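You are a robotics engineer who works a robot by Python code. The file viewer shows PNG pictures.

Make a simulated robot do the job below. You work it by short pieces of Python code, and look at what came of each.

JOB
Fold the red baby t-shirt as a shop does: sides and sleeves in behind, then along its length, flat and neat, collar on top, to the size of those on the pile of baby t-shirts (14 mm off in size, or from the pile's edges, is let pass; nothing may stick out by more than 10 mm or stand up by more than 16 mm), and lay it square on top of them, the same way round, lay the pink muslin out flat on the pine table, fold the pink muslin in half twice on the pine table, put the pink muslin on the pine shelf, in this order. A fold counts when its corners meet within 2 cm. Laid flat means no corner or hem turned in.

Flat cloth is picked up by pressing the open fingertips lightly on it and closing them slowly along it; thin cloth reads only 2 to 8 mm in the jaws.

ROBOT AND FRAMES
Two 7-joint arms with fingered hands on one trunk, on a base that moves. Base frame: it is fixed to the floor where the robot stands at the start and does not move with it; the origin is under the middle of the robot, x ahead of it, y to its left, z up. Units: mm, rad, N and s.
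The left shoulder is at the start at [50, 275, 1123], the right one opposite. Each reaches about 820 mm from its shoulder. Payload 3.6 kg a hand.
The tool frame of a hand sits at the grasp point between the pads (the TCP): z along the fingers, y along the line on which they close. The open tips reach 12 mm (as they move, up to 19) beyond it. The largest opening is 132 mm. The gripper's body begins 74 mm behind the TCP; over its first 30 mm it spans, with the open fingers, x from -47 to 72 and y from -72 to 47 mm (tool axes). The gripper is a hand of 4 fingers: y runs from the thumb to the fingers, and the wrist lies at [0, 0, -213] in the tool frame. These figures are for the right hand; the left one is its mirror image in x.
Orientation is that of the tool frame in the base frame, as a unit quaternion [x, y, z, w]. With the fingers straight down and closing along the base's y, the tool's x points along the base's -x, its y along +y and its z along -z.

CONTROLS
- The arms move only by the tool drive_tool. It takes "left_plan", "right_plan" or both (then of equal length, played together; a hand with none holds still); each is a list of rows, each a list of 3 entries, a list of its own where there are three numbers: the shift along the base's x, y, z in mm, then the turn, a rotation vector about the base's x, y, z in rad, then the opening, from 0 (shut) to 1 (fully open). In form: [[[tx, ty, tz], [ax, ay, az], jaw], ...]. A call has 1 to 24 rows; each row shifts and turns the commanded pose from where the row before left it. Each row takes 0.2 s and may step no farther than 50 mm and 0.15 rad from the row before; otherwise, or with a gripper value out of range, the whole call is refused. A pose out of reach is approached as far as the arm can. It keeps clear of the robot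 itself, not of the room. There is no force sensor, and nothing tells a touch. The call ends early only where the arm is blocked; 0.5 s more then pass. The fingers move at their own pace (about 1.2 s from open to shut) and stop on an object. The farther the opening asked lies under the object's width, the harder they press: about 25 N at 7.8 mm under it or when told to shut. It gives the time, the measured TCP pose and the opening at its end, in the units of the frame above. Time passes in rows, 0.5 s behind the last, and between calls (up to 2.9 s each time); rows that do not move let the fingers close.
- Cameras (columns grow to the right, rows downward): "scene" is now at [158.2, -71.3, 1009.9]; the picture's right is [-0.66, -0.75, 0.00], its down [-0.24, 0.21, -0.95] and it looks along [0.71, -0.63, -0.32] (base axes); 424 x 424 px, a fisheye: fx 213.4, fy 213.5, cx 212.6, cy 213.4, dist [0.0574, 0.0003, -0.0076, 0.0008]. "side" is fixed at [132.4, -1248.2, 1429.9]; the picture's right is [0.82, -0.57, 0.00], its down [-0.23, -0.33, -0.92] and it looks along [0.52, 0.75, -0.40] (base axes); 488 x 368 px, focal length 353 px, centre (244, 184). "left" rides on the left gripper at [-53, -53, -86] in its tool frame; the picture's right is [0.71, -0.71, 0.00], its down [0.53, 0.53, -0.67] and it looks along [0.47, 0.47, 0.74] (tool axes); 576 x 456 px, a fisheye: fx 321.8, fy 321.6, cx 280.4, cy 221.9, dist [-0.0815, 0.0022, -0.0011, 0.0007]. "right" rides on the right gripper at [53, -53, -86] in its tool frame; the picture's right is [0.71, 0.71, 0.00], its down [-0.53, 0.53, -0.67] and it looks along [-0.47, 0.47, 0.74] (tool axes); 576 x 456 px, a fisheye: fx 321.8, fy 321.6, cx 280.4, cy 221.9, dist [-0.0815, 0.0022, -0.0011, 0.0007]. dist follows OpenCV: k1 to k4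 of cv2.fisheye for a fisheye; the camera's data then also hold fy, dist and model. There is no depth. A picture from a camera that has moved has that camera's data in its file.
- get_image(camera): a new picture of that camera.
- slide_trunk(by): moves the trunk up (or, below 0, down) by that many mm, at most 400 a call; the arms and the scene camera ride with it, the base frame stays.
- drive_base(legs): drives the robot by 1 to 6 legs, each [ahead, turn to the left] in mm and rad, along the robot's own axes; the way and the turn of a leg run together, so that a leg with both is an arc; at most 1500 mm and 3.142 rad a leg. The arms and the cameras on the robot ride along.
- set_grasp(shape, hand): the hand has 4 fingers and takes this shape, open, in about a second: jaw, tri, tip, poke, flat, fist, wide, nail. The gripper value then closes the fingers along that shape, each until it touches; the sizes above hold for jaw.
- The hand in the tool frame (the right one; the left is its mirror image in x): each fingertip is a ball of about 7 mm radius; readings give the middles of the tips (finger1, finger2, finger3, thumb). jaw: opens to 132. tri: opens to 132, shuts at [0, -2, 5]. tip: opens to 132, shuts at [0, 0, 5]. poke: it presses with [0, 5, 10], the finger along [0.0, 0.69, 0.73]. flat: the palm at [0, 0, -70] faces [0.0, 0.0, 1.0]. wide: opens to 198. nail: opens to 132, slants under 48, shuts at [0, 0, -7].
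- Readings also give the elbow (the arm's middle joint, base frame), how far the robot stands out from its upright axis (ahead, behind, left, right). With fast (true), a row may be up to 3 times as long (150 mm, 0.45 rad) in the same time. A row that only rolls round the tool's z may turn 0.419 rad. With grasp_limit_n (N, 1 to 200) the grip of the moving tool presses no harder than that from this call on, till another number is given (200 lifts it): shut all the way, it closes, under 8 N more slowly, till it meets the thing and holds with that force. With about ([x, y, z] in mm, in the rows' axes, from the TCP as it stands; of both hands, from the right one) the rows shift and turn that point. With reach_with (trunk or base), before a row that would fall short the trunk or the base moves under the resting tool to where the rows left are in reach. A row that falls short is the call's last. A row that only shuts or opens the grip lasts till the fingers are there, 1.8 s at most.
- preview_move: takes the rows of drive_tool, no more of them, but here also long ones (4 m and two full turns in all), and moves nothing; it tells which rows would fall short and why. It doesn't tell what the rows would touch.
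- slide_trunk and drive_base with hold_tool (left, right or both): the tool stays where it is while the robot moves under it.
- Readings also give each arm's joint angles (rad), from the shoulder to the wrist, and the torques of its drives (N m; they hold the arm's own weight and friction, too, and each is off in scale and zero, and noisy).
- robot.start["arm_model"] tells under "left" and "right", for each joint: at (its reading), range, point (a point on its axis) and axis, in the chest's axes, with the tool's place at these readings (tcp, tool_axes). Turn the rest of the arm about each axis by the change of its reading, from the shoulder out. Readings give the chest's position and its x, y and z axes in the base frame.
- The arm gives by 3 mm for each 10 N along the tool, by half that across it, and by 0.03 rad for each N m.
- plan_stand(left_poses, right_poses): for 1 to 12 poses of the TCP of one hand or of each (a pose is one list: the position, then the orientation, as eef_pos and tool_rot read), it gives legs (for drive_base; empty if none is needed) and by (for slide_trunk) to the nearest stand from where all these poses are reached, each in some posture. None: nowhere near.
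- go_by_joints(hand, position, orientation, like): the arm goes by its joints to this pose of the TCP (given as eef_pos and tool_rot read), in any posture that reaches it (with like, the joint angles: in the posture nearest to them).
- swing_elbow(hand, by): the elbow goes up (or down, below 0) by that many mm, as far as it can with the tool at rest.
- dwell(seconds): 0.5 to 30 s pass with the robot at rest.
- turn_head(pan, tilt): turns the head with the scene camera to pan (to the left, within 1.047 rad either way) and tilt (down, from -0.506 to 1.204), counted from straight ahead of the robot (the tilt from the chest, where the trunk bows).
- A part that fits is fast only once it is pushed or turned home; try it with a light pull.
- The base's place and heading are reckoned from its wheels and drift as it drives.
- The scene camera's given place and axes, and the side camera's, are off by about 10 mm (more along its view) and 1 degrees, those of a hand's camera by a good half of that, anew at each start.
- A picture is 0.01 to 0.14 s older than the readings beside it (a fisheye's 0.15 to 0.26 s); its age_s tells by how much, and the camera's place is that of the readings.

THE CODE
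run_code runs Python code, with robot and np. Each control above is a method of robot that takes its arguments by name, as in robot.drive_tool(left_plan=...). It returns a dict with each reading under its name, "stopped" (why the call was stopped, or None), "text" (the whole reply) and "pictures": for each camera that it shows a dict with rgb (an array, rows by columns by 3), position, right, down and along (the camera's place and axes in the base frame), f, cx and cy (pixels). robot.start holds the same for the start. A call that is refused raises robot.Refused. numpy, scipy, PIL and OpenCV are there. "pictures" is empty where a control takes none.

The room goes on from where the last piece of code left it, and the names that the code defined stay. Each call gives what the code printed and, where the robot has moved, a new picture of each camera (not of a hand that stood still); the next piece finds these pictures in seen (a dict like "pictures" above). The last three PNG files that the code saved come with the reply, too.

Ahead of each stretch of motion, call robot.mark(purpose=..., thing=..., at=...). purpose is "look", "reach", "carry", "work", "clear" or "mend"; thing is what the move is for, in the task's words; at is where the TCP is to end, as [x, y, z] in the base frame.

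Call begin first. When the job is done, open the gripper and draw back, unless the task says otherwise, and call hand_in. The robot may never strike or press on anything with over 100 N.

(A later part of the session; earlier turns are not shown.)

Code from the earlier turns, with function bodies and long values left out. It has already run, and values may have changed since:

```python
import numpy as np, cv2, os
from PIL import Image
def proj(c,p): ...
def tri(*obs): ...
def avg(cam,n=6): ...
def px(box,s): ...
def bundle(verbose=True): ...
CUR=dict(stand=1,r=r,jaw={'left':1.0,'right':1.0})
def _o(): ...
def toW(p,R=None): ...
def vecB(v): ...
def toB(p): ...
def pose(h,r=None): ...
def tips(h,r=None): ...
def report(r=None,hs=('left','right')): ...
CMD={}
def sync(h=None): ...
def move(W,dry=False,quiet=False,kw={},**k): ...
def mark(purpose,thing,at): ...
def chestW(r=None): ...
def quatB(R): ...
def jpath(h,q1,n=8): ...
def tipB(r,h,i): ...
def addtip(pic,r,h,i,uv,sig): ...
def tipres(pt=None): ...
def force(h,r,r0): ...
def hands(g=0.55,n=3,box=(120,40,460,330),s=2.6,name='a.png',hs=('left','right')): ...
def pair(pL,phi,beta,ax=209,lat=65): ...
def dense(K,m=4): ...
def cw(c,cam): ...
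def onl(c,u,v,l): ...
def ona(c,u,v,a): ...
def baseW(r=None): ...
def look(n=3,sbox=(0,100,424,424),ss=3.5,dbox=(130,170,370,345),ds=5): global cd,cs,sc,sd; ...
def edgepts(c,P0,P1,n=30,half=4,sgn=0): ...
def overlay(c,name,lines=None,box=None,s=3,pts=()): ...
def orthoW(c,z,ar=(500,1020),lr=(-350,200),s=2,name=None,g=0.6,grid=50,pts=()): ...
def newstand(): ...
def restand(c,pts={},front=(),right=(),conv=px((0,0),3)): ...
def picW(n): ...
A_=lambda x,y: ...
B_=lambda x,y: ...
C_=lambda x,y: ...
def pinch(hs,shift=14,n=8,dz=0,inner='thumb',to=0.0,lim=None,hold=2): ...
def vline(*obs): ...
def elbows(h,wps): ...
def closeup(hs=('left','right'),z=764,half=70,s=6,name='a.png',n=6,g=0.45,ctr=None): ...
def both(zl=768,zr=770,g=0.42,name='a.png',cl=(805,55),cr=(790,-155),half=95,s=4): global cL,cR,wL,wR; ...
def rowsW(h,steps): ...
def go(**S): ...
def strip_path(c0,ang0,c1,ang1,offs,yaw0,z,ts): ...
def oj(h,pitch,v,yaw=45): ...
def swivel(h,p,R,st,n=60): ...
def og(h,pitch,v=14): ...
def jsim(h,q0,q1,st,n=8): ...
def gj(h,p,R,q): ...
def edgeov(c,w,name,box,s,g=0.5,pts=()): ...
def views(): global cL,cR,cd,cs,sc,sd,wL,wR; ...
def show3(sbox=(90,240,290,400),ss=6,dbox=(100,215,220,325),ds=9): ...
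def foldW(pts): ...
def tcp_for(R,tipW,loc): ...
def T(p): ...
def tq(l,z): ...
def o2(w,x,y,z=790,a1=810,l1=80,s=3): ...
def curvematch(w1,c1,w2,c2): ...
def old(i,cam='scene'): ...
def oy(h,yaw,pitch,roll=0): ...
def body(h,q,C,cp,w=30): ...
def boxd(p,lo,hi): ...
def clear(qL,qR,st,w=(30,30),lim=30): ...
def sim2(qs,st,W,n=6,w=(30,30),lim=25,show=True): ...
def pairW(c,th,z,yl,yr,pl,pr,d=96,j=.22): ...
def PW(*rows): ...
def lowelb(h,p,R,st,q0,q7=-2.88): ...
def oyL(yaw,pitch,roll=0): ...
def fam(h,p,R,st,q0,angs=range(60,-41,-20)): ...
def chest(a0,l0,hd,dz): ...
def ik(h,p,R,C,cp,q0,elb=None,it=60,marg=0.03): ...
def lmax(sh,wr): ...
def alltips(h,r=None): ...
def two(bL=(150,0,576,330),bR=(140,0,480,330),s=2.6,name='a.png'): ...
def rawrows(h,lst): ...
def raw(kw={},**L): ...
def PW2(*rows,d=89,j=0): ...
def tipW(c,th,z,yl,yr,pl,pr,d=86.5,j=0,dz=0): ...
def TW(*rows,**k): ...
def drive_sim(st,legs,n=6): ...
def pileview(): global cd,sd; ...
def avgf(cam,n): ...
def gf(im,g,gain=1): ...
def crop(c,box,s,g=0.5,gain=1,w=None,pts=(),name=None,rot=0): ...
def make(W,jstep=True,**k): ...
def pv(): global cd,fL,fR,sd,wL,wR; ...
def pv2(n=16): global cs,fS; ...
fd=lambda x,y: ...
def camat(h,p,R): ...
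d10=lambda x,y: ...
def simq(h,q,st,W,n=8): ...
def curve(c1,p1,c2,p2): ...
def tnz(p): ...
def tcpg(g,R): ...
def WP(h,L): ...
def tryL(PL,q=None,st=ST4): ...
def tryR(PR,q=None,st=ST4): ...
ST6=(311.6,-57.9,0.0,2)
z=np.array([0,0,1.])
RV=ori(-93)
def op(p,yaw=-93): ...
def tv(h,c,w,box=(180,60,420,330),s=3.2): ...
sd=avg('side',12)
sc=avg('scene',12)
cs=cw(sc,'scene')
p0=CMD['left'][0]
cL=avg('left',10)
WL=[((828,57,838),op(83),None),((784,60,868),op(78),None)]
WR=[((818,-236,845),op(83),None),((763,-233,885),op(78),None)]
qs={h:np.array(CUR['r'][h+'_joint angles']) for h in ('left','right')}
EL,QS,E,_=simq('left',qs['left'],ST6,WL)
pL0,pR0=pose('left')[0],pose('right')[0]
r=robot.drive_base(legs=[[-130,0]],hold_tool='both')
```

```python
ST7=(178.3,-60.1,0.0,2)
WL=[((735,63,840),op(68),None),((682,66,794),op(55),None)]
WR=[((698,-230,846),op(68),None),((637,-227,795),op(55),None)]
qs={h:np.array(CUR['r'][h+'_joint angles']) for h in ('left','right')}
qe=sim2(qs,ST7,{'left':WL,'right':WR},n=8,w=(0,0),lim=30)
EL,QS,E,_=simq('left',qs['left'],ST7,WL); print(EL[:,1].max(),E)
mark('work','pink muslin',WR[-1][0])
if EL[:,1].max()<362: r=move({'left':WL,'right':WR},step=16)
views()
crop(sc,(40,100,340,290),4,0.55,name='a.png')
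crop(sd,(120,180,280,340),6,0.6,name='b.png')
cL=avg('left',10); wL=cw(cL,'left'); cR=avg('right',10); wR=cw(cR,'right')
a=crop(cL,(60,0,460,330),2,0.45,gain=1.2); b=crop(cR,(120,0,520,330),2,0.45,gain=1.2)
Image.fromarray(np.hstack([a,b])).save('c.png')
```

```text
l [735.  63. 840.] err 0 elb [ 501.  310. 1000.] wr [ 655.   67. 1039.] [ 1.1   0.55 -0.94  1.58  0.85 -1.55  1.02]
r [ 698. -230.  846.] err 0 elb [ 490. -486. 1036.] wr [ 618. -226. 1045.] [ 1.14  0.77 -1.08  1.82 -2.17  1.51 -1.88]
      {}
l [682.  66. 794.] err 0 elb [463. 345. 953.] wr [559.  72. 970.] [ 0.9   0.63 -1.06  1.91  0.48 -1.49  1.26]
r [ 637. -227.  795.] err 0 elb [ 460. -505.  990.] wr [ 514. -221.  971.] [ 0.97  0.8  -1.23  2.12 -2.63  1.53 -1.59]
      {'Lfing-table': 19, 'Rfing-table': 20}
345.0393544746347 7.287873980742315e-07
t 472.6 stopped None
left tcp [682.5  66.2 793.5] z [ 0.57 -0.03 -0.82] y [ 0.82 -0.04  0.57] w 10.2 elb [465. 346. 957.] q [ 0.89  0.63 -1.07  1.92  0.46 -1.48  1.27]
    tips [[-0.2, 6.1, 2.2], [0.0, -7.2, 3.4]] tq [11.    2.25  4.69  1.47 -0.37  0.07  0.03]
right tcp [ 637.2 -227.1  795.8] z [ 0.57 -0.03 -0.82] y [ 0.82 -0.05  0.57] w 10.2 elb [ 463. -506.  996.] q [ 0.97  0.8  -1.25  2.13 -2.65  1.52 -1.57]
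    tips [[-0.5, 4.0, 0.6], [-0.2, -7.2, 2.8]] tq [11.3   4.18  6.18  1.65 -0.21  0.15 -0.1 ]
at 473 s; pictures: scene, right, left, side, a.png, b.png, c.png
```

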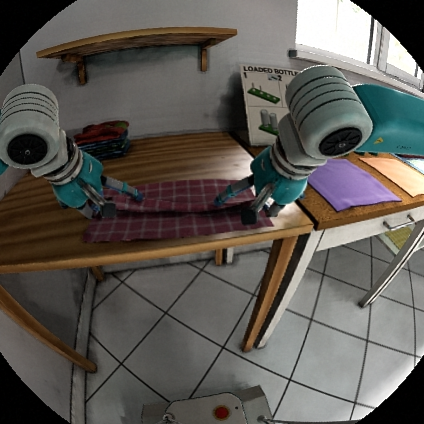

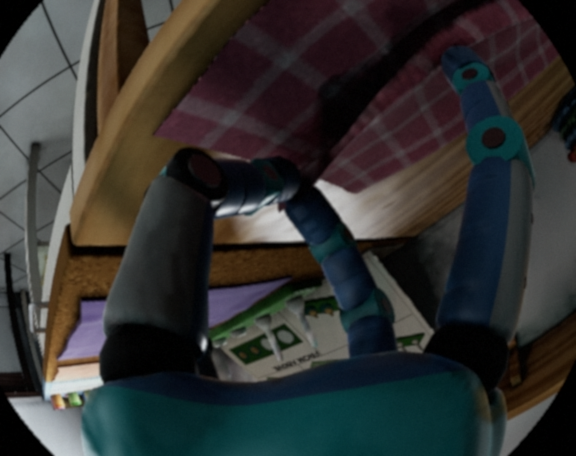

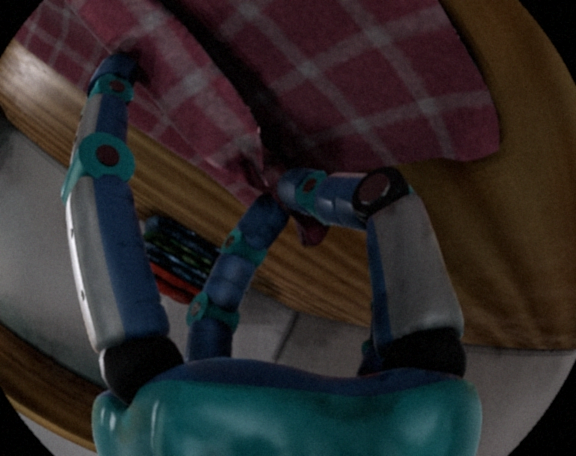

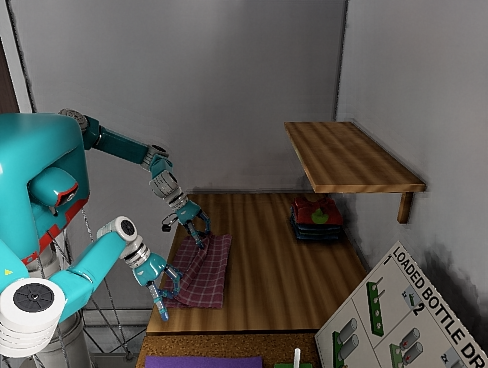

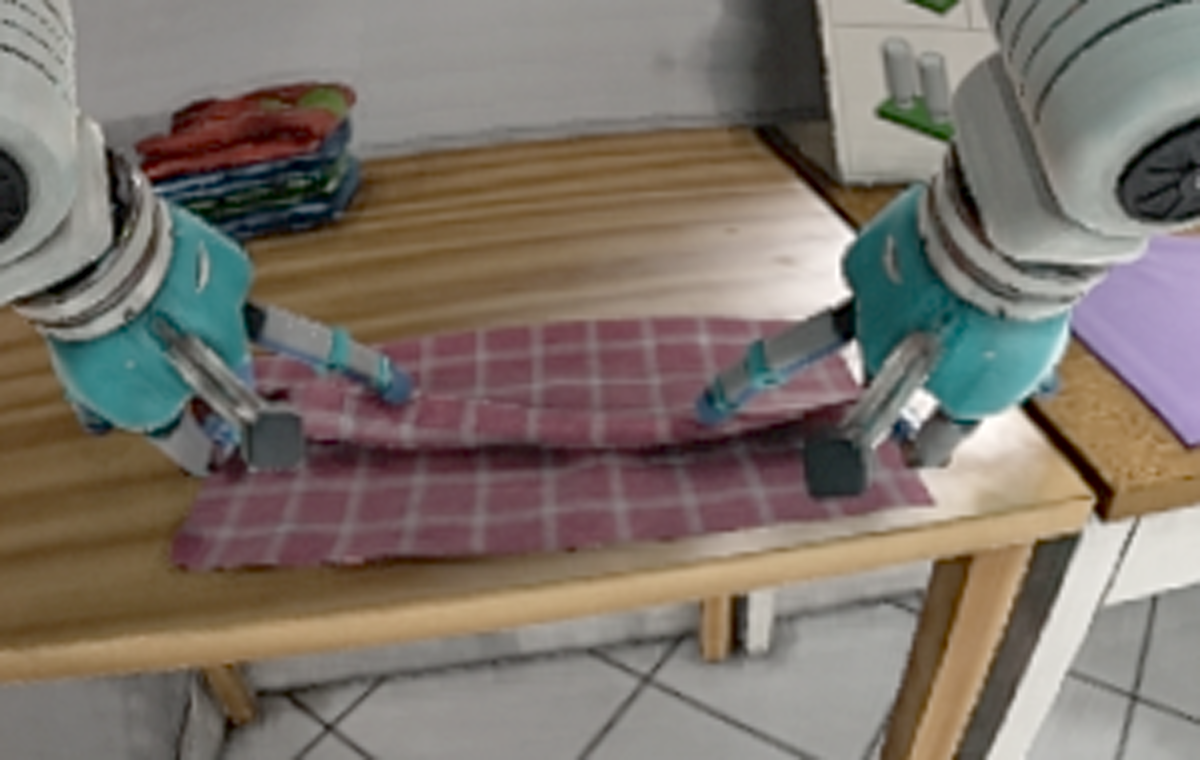

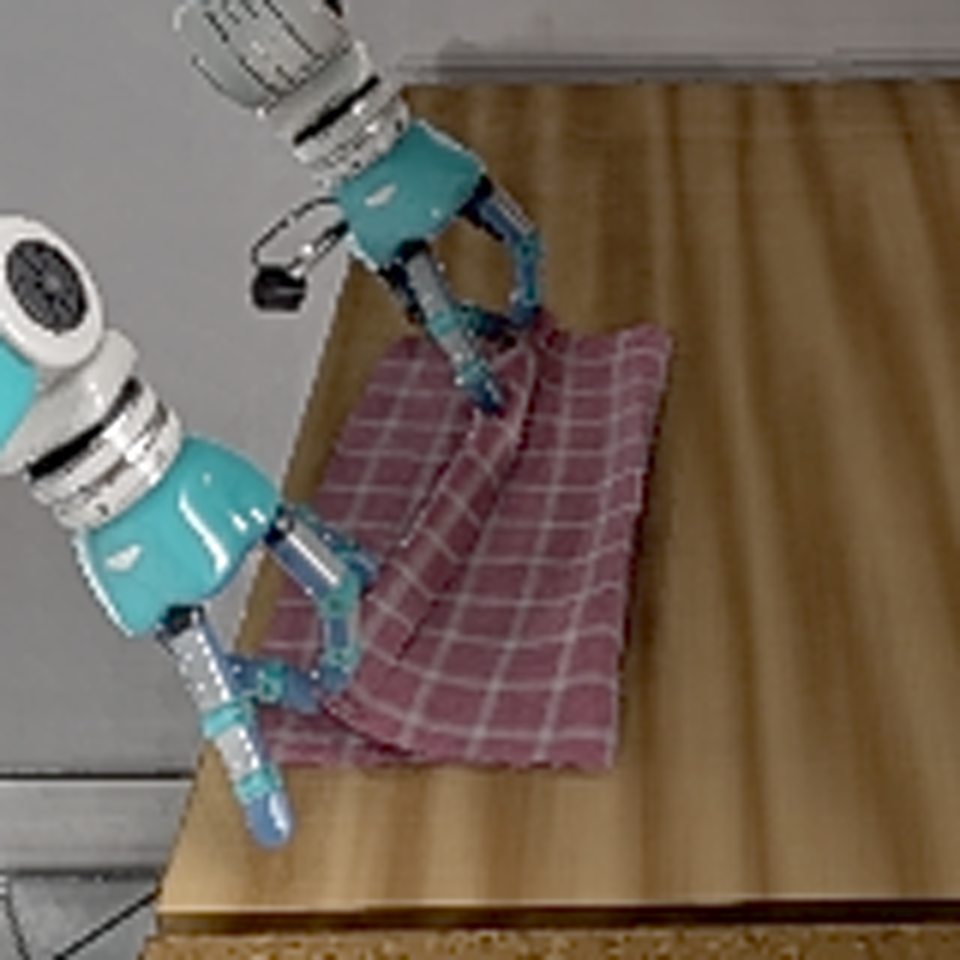

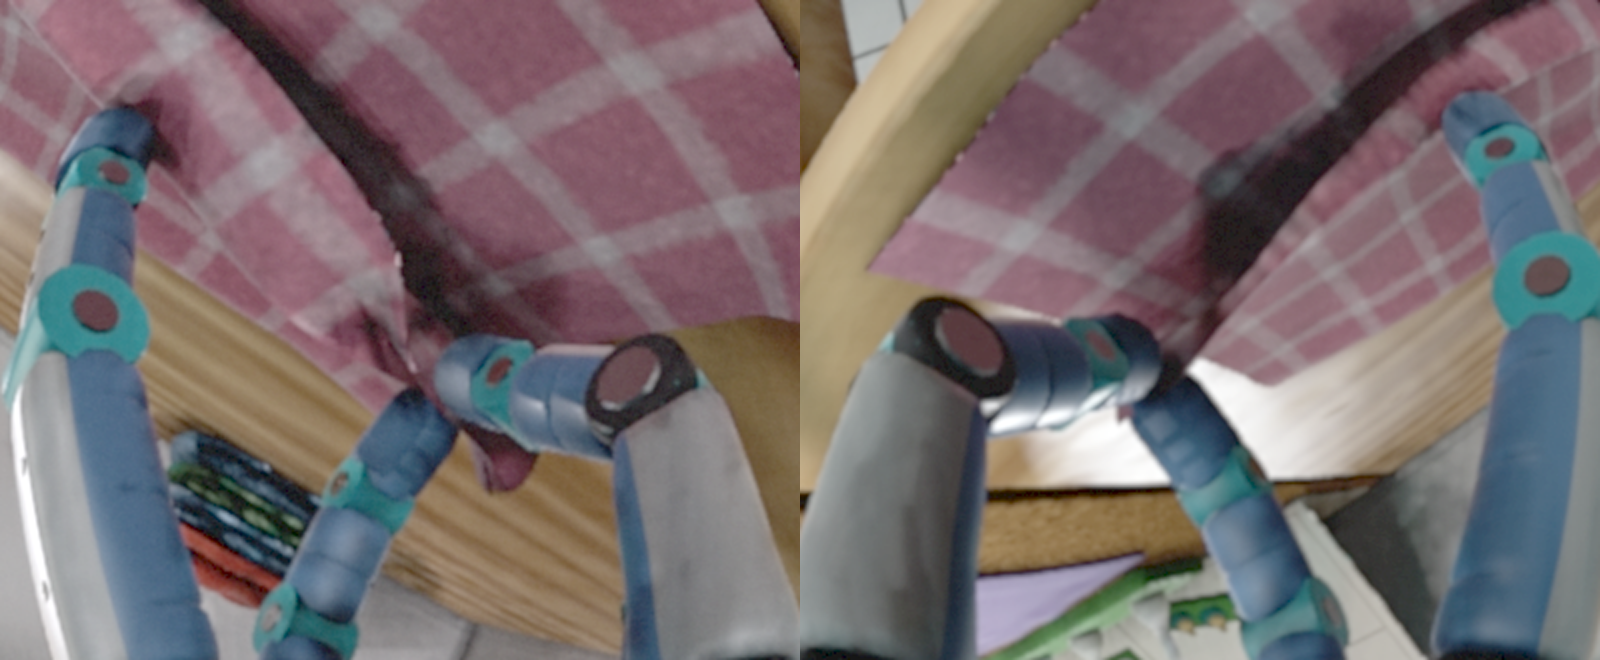

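```python
pl,Rl=CMD['left']; pr,Rr=CMD['right']
mark('clear','pink muslin',pr+4*z)
r=raw(left=[(pl+2*z,Rl,0.4),(pl+5*z,Rl,0.4),(pl+5*z,Rl,0.4)],right=[(pr+2*z,Rr,0.4),(pr+5*z,Rr,0.4),(pr+5*z,Rr,0.4)])
views()
crop(sc,(40,100,340,290),4,0.55,name='a.png')
crop(sd,(120,180,280,340),6,0.6,name='b.png')
cL=avg('left',10); wL=cw(cL,'left'); cR=avg('right',10); wR=cw(cR,'right')
a=crop(cL,(60,0,460,330),2,0.45,gain=1.2); b=crop(cR,(120,0,520,330),2,0.45,gain=1.2)
Image.fromarray(np.hstack([a,b])).save('c.png')
```

```text
t 473.7 stopped None
left tcp [681.9  66.4 798.2] z [ 0.57 -0.03 -0.82] y [ 0.82 -0.04  0.57] w 51.6 elb [466. 346. 959.] q [ 0.9   0.63 -1.06  1.93  0.47 -1.49  1.27]
    tips [[0.4, 32.6, 5.2], [-0.1, -32.9, 5.3]] tq [11.01  2.66  4.61  1.52 -0.37  0.07  0.04]
right tcp [ 636.7 -227.1  800.2] z [ 0.57 -0.03 -0.82] y [ 0.82 -0.05  0.57] w 52.5 elb [ 465. -506.  998.] q [ 0.98  0.8  -1.25  2.13 -2.64  1.53 -1.57]
    tips [[-0.7, 33.2, 5.0], [0.0, -33.8, 5.9]] tq [10.71  3.85  5.86  1.73 -0.31  0.09 -0.03]
at 474 s; pictures: scene, right, left, side, a.png, b.png, c.png
```

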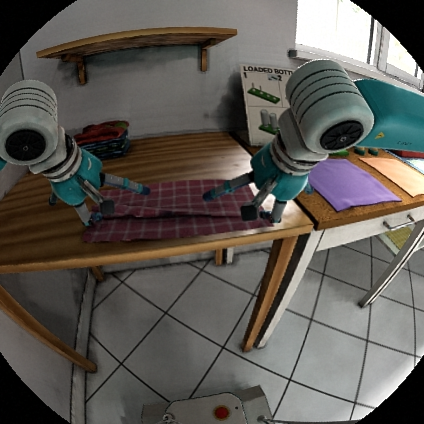

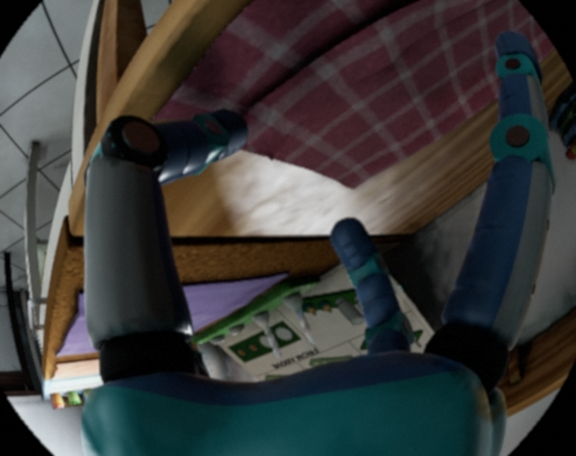

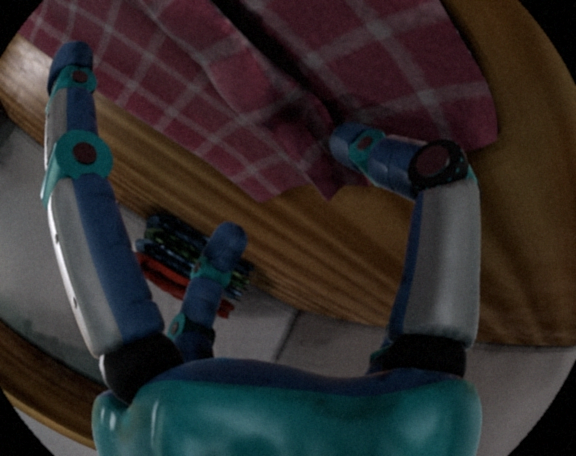

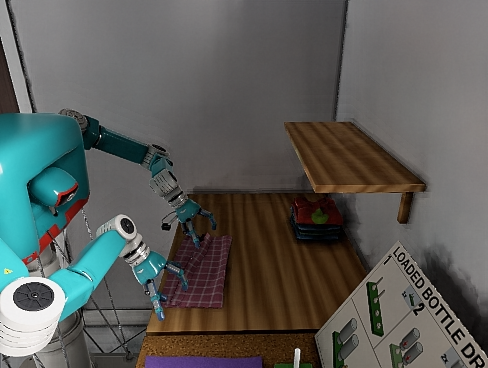

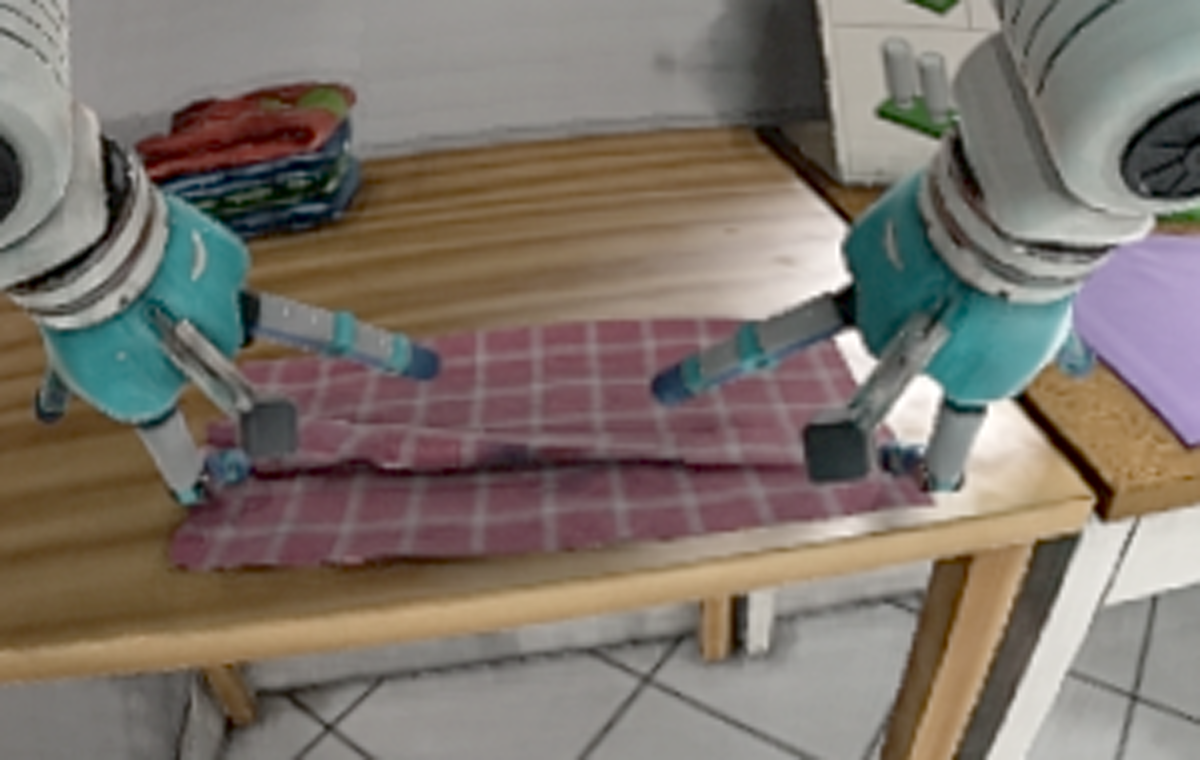

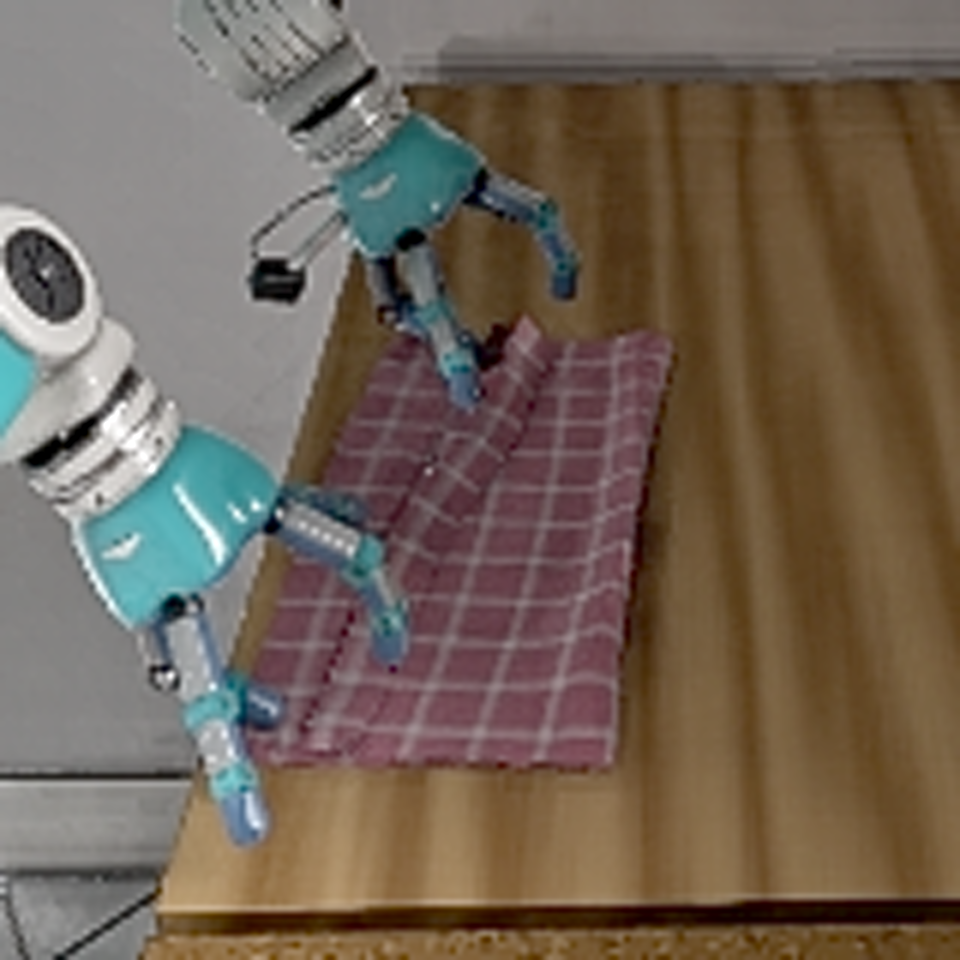

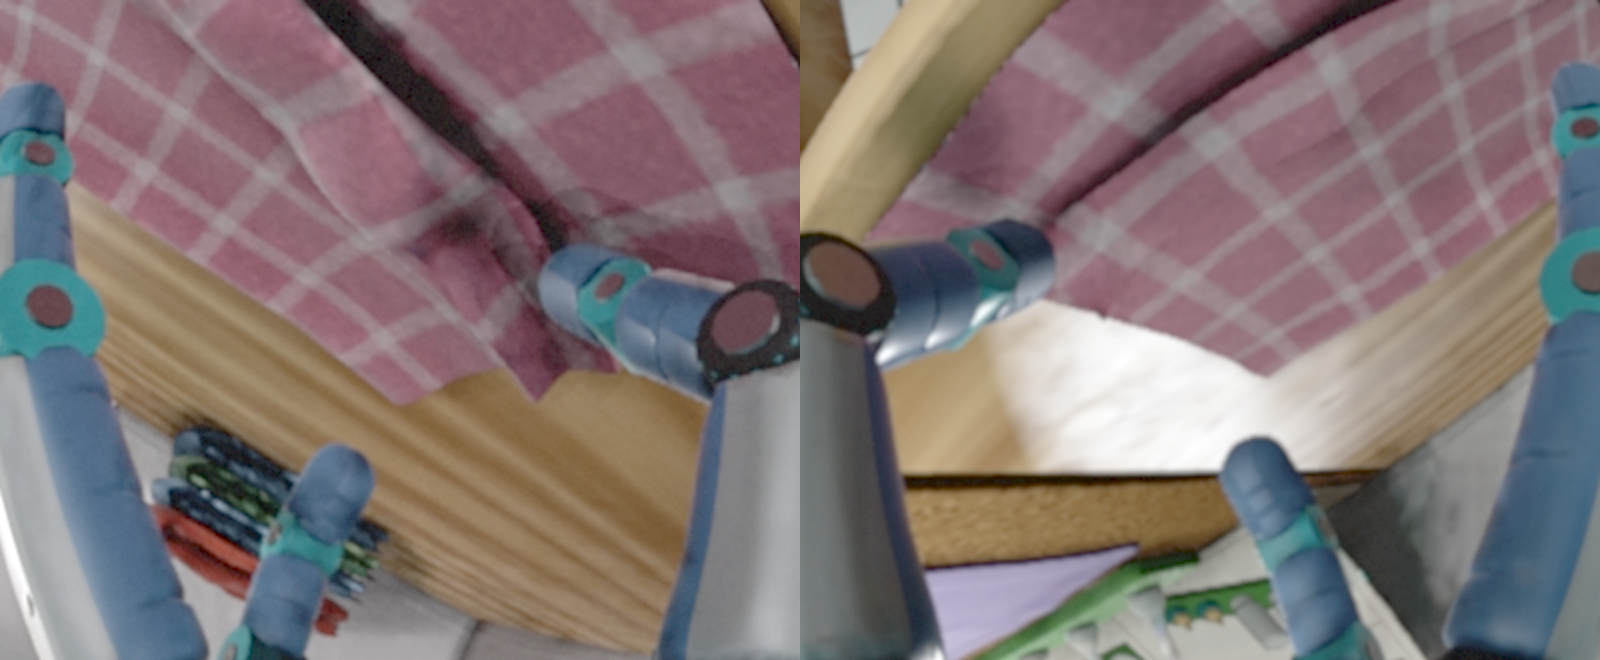

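```python
sc=avg('scene',24); cs=cw(sc,'scene'); sd=avg('side',24); cd=cw(sd,'side'); cL=avg('left',20); wL=cw(cL,'left'); cR=avg('right',20); wR=cw(cR,'right')
a=orthoW(cs,766,ar=(570,800),lr=(-270,130),s=3,g=0.5); b=orthoW(cd,766,ar=(570,800),lr=(-270,130),s=3,g=0.5)
Image.fromarray(np.vstack([a,b])).save('a.png')
a=orthoW(wL,766,ar=(570,800),lr=(-70,130),s=3.8,g=0.42); b=orthoW(wR,766,ar=(570,800),lr=(-270,-70),s=3.8,g=0.42)
Image.fromarray(np.hstack([a,b])).save('b.png')
print(wL['position'],wR['position'],cs['position'])
```

```text
[584.28  19.81 843.8 ] [ 545.85 -179.68  844.04] [342.99 -75.36 998.74]
at 474 s; pictures: a.png, b.png
```

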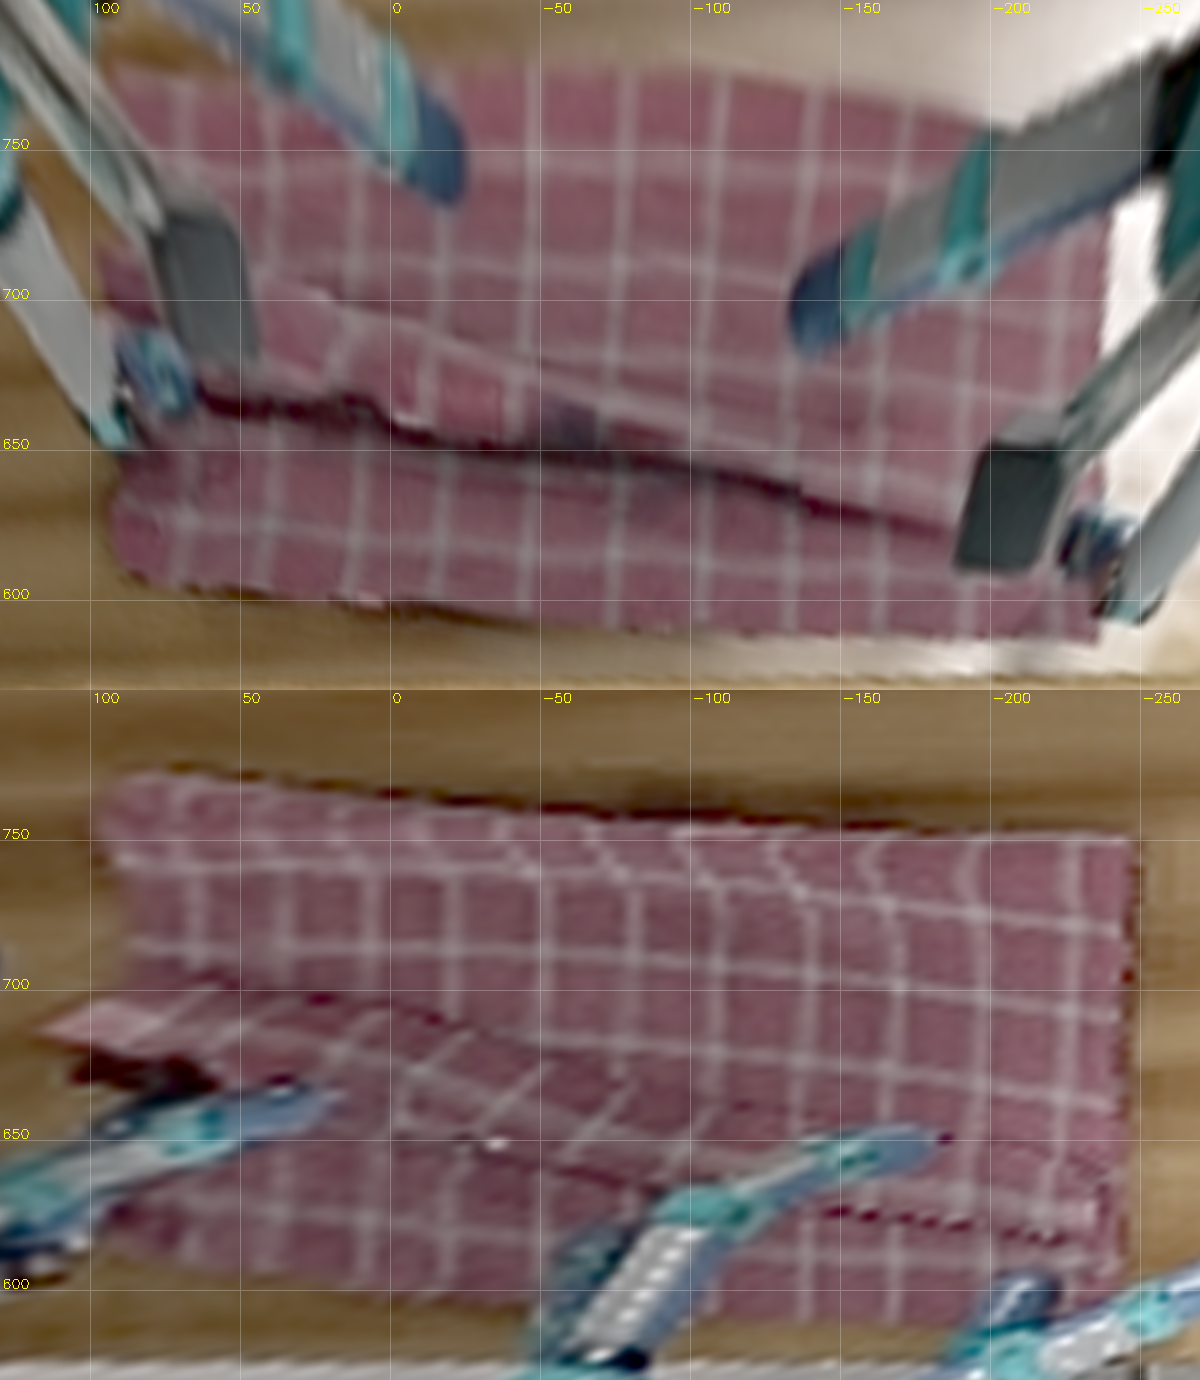

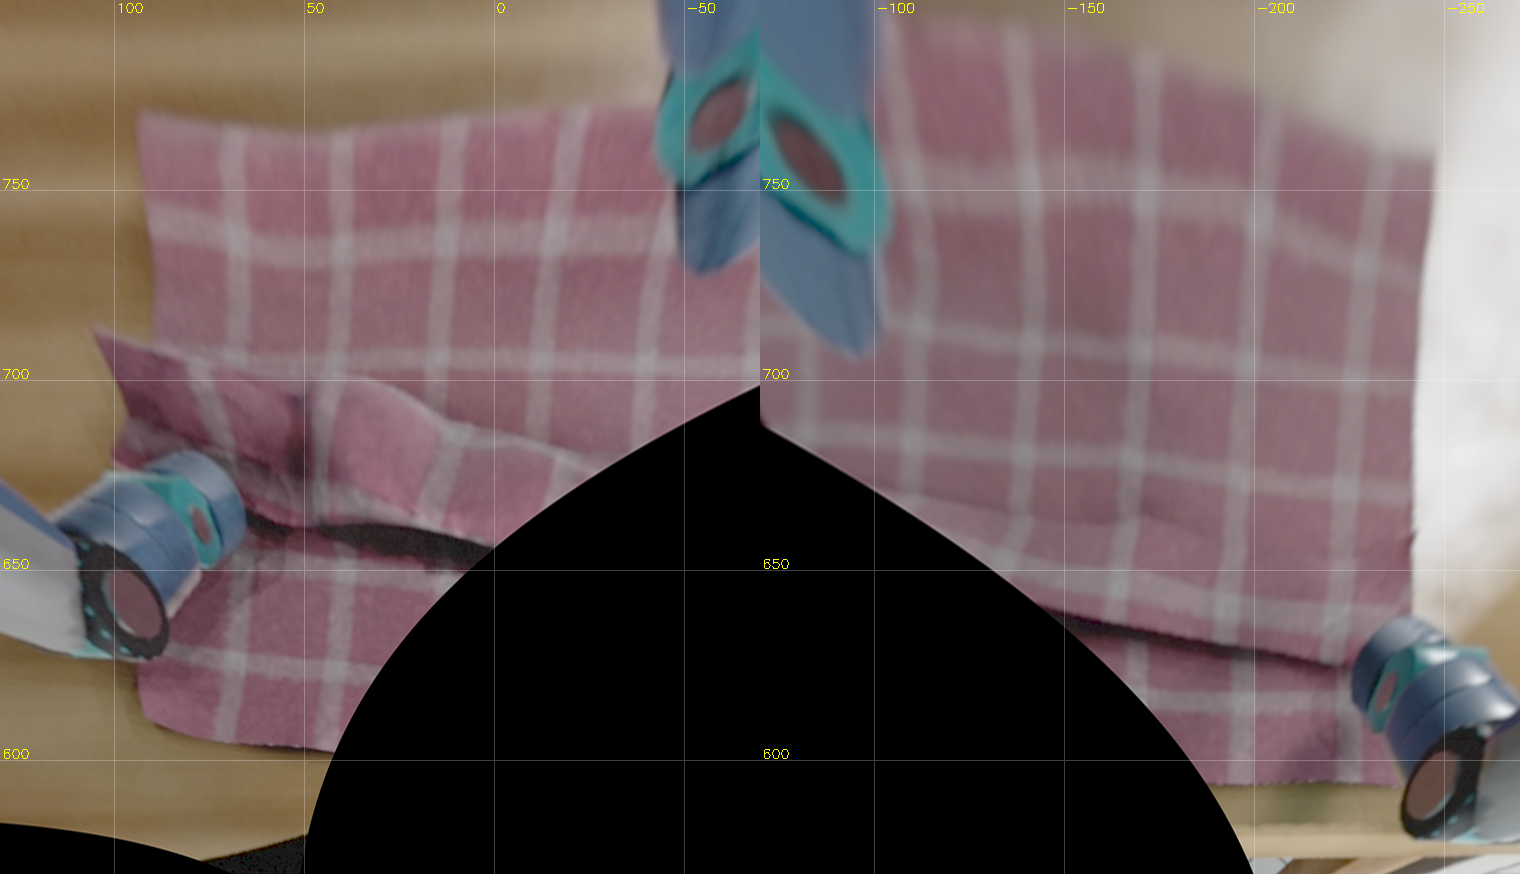

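```python
def oray(c,a,l,zz=766): return (c,*proj(c,np.array([a,l,zz],float)))
print(tri(oray(cd,686,117),oray(wL,714,106),oray(cs,718,97)))
print(tri(oray(cd,702,60),oray(wL,705,77)),tri(oray(cd,700,28),oray(wL,701,45)))
qs={h:np.array(CUR['r'][h+'_joint angles']) for h in ('left','right')}
WL=[((705,66,815),op(75),None),((713,66,800),RV,None),((713,66,775),RV,None),((678,69,775),RV,None)]
WR=[((648,-224,812),op(75),None),((652,-222,800),RV,None),((652,-222,777),RV,None),((624,-222,777),RV,None)]
qe=sim2(qs,ST7,{'left':WL,'right':WR},n=8,w=(20,20),lim=12)
```

```text
(array([688.43,  86.21, 783.5 ]), [1.3, 2.6, 2.5])
(array([702.25,  73.57, 762.94]), [5.0, 5.0]) (array([700.62,  42.71, 761.44]), [4.8, 4.8])
l [705.  66. 815.] err 0 elb [496. 312. 989.] wr [ 650.   69. 1023.] [ 1.06  0.55 -0.95  1.59  0.93 -1.59  1.03]
r [ 648. -224.  812.] err 0 elb [ 483. -489. 1020.] wr [ 593. -221. 1020.] [ 1.09  0.77 -1.12  1.89 -2.12  1.53 -1.81]
      {}
l [713.  66. 800.] err 0 elb [ 511.  273. 1000.] wr [ 713.   66. 1015.] [ 1.14  0.44 -0.93  1.24  1.12 -1.67  0.84]
r [ 652. -222.  800.] err 0 elb [ 495. -465. 1019.] wr [ 652. -222. 1015.] [ 1.12  0.69 -1.09  1.63 -1.87  1.59 -2.  ]
      {}
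l [713.  66. 775.] err 0 elb [507. 270. 990.] wr [713.  66. 990.] [ 1.11  0.42 -0.95  1.2   1.1  -1.62  0.82]
r [ 652. -222.  777.] err 0 elb [ 492. -463. 1008.] wr [ 652. -222.  992.] [ 1.09  0.68 -1.11  1.6  -1.9   1.55 -2.01]
      {'Lfing-table': 3, 'Rfing-table': 5}
l [678.  69. 775.] err 0 elb [496. 294. 978.] wr [678.  69. 990.] [ 1.05  0.49 -0.95  1.41  1.09 -1.66  0.93]
r [ 624. -222.  777.] err 0 elb [ 484. -475. 1005.] wr [ 624. -222.  992.] [ 1.06  0.71 -1.12  1.73 -1.92  1.56 -1.93]
      {'Lfing-table': 3, 'Rfing-table': 5}
at 474 s; pictures: none, as the robot has not moved
```

```python
WL=[((700,66,812),op(72),0.13),((714,66,797),RV,0.13)]
WR=[((646,-224,810),op(72),0.13),((652,-222,793),RV,0.13)]
mark('mend','pink muslin',WR[-1][0])
r=move({'left':WL,'right':WR},step=20,rstep=.13); rA=r
views(); cL=avg('left',12); wL=cw(cL,'left'); cR=avg('right',12); wR=cw(cR,'right')
a=orthoW(wL,766,ar=(600,780),lr=(-50,130),s=4.2,g=0.45,grid=20,pts=alltips('left')); b=orthoW(wR,766,ar=(570,750),lr=(-280,-100),s=4.2,g=0.45,grid=20,pts=alltips('right'))
Image.fromarray(np.hstack([a,b])).save('a.png')
crop(sc,(40,100,340,290),4,0.55,name='b.png')
```

```text
t 475.4 stopped None
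left tcp [714.   66.2 796.6] z [-0.  0. -1.] y [ 1.   -0.05 -0.  ] w 16.8 elb [ 513.  274. 1000.] q [ 1.12  0.44 -0.93  1.26  1.1  -1.66  0.84]
    tips [[0.2, 15.6, 5.1], [0.2, -15.1, 4.8]] tq [13.71  2.91  4.2   1.63 -0.1   0.02  0.07]
right tcp [ 651.4 -222.2  793.9] z [ 0.  0. -1.] y [ 1.   -0.05 -0.  ] w 18.0 elb [ 496. -468. 1019.] q [ 1.1   0.69 -1.1   1.64 -1.9   1.56 -1.99]
    tips [[-0.3, 15.5, 4.6], [0.1, -14.6, 4.6]] tq [13.53  3.43  6.62  1.14  0.18  0.16 -0.07]
at 475 s; pictures: scene, right, left, side, a.png, b.png
```

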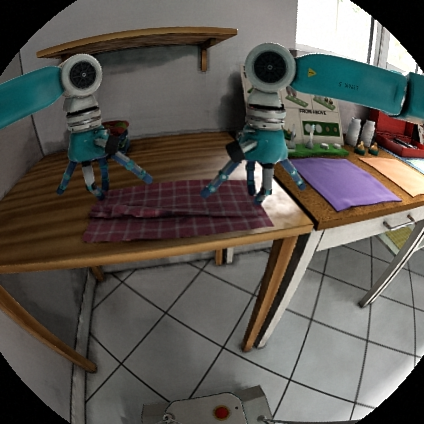

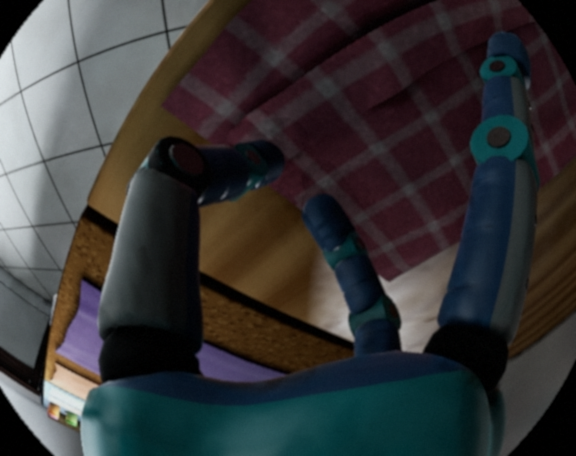

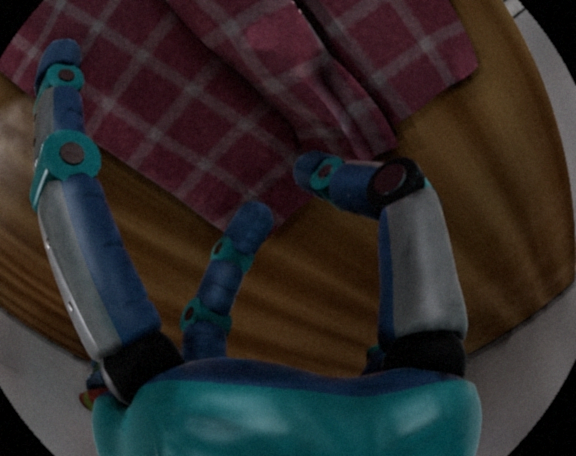

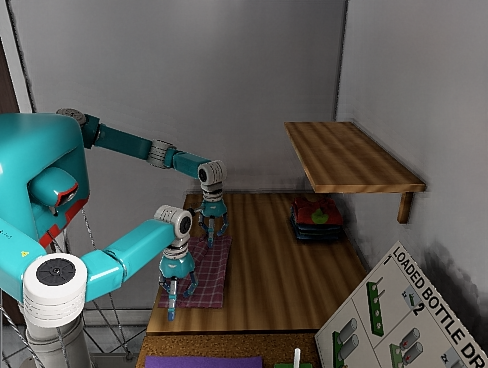

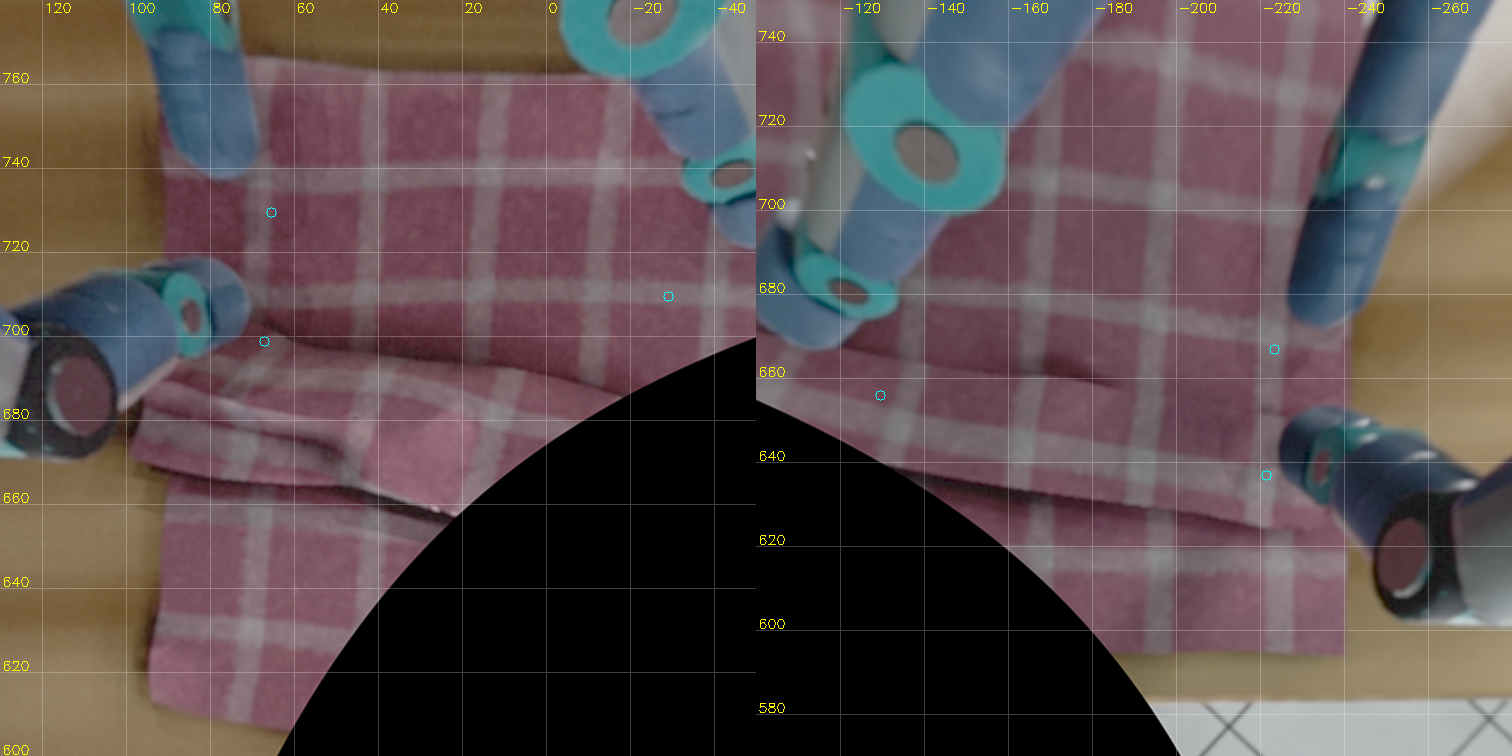

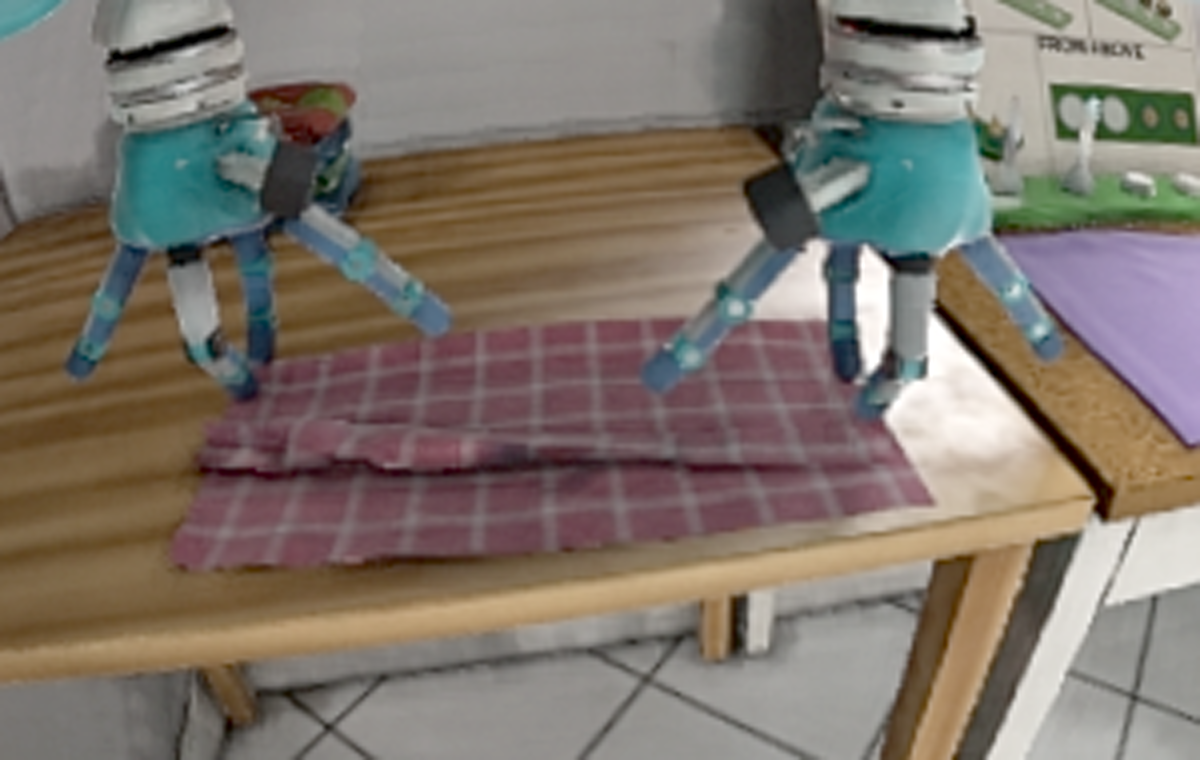

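```python
pl=np.array([712.,67,775.5]); pr=np.array([662.5,-223,777.])
mark('mend','pink muslin',pr)
r=raw(left=[(pl+13*z,RV,0.13),(pl+5*z,RV,0.13),(pl,RV,0.13)],right=[(pr+12*z,RV,0.13),(pr+5*z,RV,0.13),(pr,RV,0.13)])
for h in ('left','right'): print(h,force(h,r,rA).round(1),r[h+'_fingertips'])
cL=avg('left',10); wL=cw(cL,'left'); cR=avg('right',10); wR=cw(cR,'right')
a=crop(cL,(150,20,450,300),2.6,0.45,gain=1.1); b=crop(cR,(130,20,430,300),2.6,0.45,gain=1.1)
Image.fromarray(np.hstack([a,b])).save('c.png')
```

```text
t 476.5 stopped None
left tcp [712.5  67.1 774.9] z [-0.  0. -1.] y [ 1.   -0.05 -0.  ] w 16.8 elb [509. 274. 990.] q [ 1.09  0.43 -0.94  1.24  1.07 -1.62  0.83]
    tips [[0.2, 15.6, 5.1], [0.2, -15.1, 4.8]] tq [13.32  2.58  4.    1.61 -0.09  0.02  0.07]
right tcp [ 662.2 -223.5  777.6] z [ 0.  0. -1.] y [ 1.   -0.05 -0.  ] w 18.3 elb [ 496. -462. 1013.] q [ 1.09  0.67 -1.11  1.57 -1.92  1.53 -2.03]
    tips [[-0.3, 15.5, 4.6], [0.1, -14.6, 4.6]] tq [13.62  3.97  6.29  1.29  0.12  0.07 -0.01]
left [0.1 0.4 0.9] [[-95.4, 0.6, -9.4], [0.2, 15.6, 5.1], [94.2, -0.5, -7.0], [0.2, -15.1, 4.8]]
right [ 0.3  0.8 -0.4] [[91.8, -0.4, -5.7], [-0.3, 15.5, 4.6], [-96.1, 0.2, -9.0], [0.1, -14.6, 4.6]]
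at 476 s; pictures: scene, right, left, side, c.png
```

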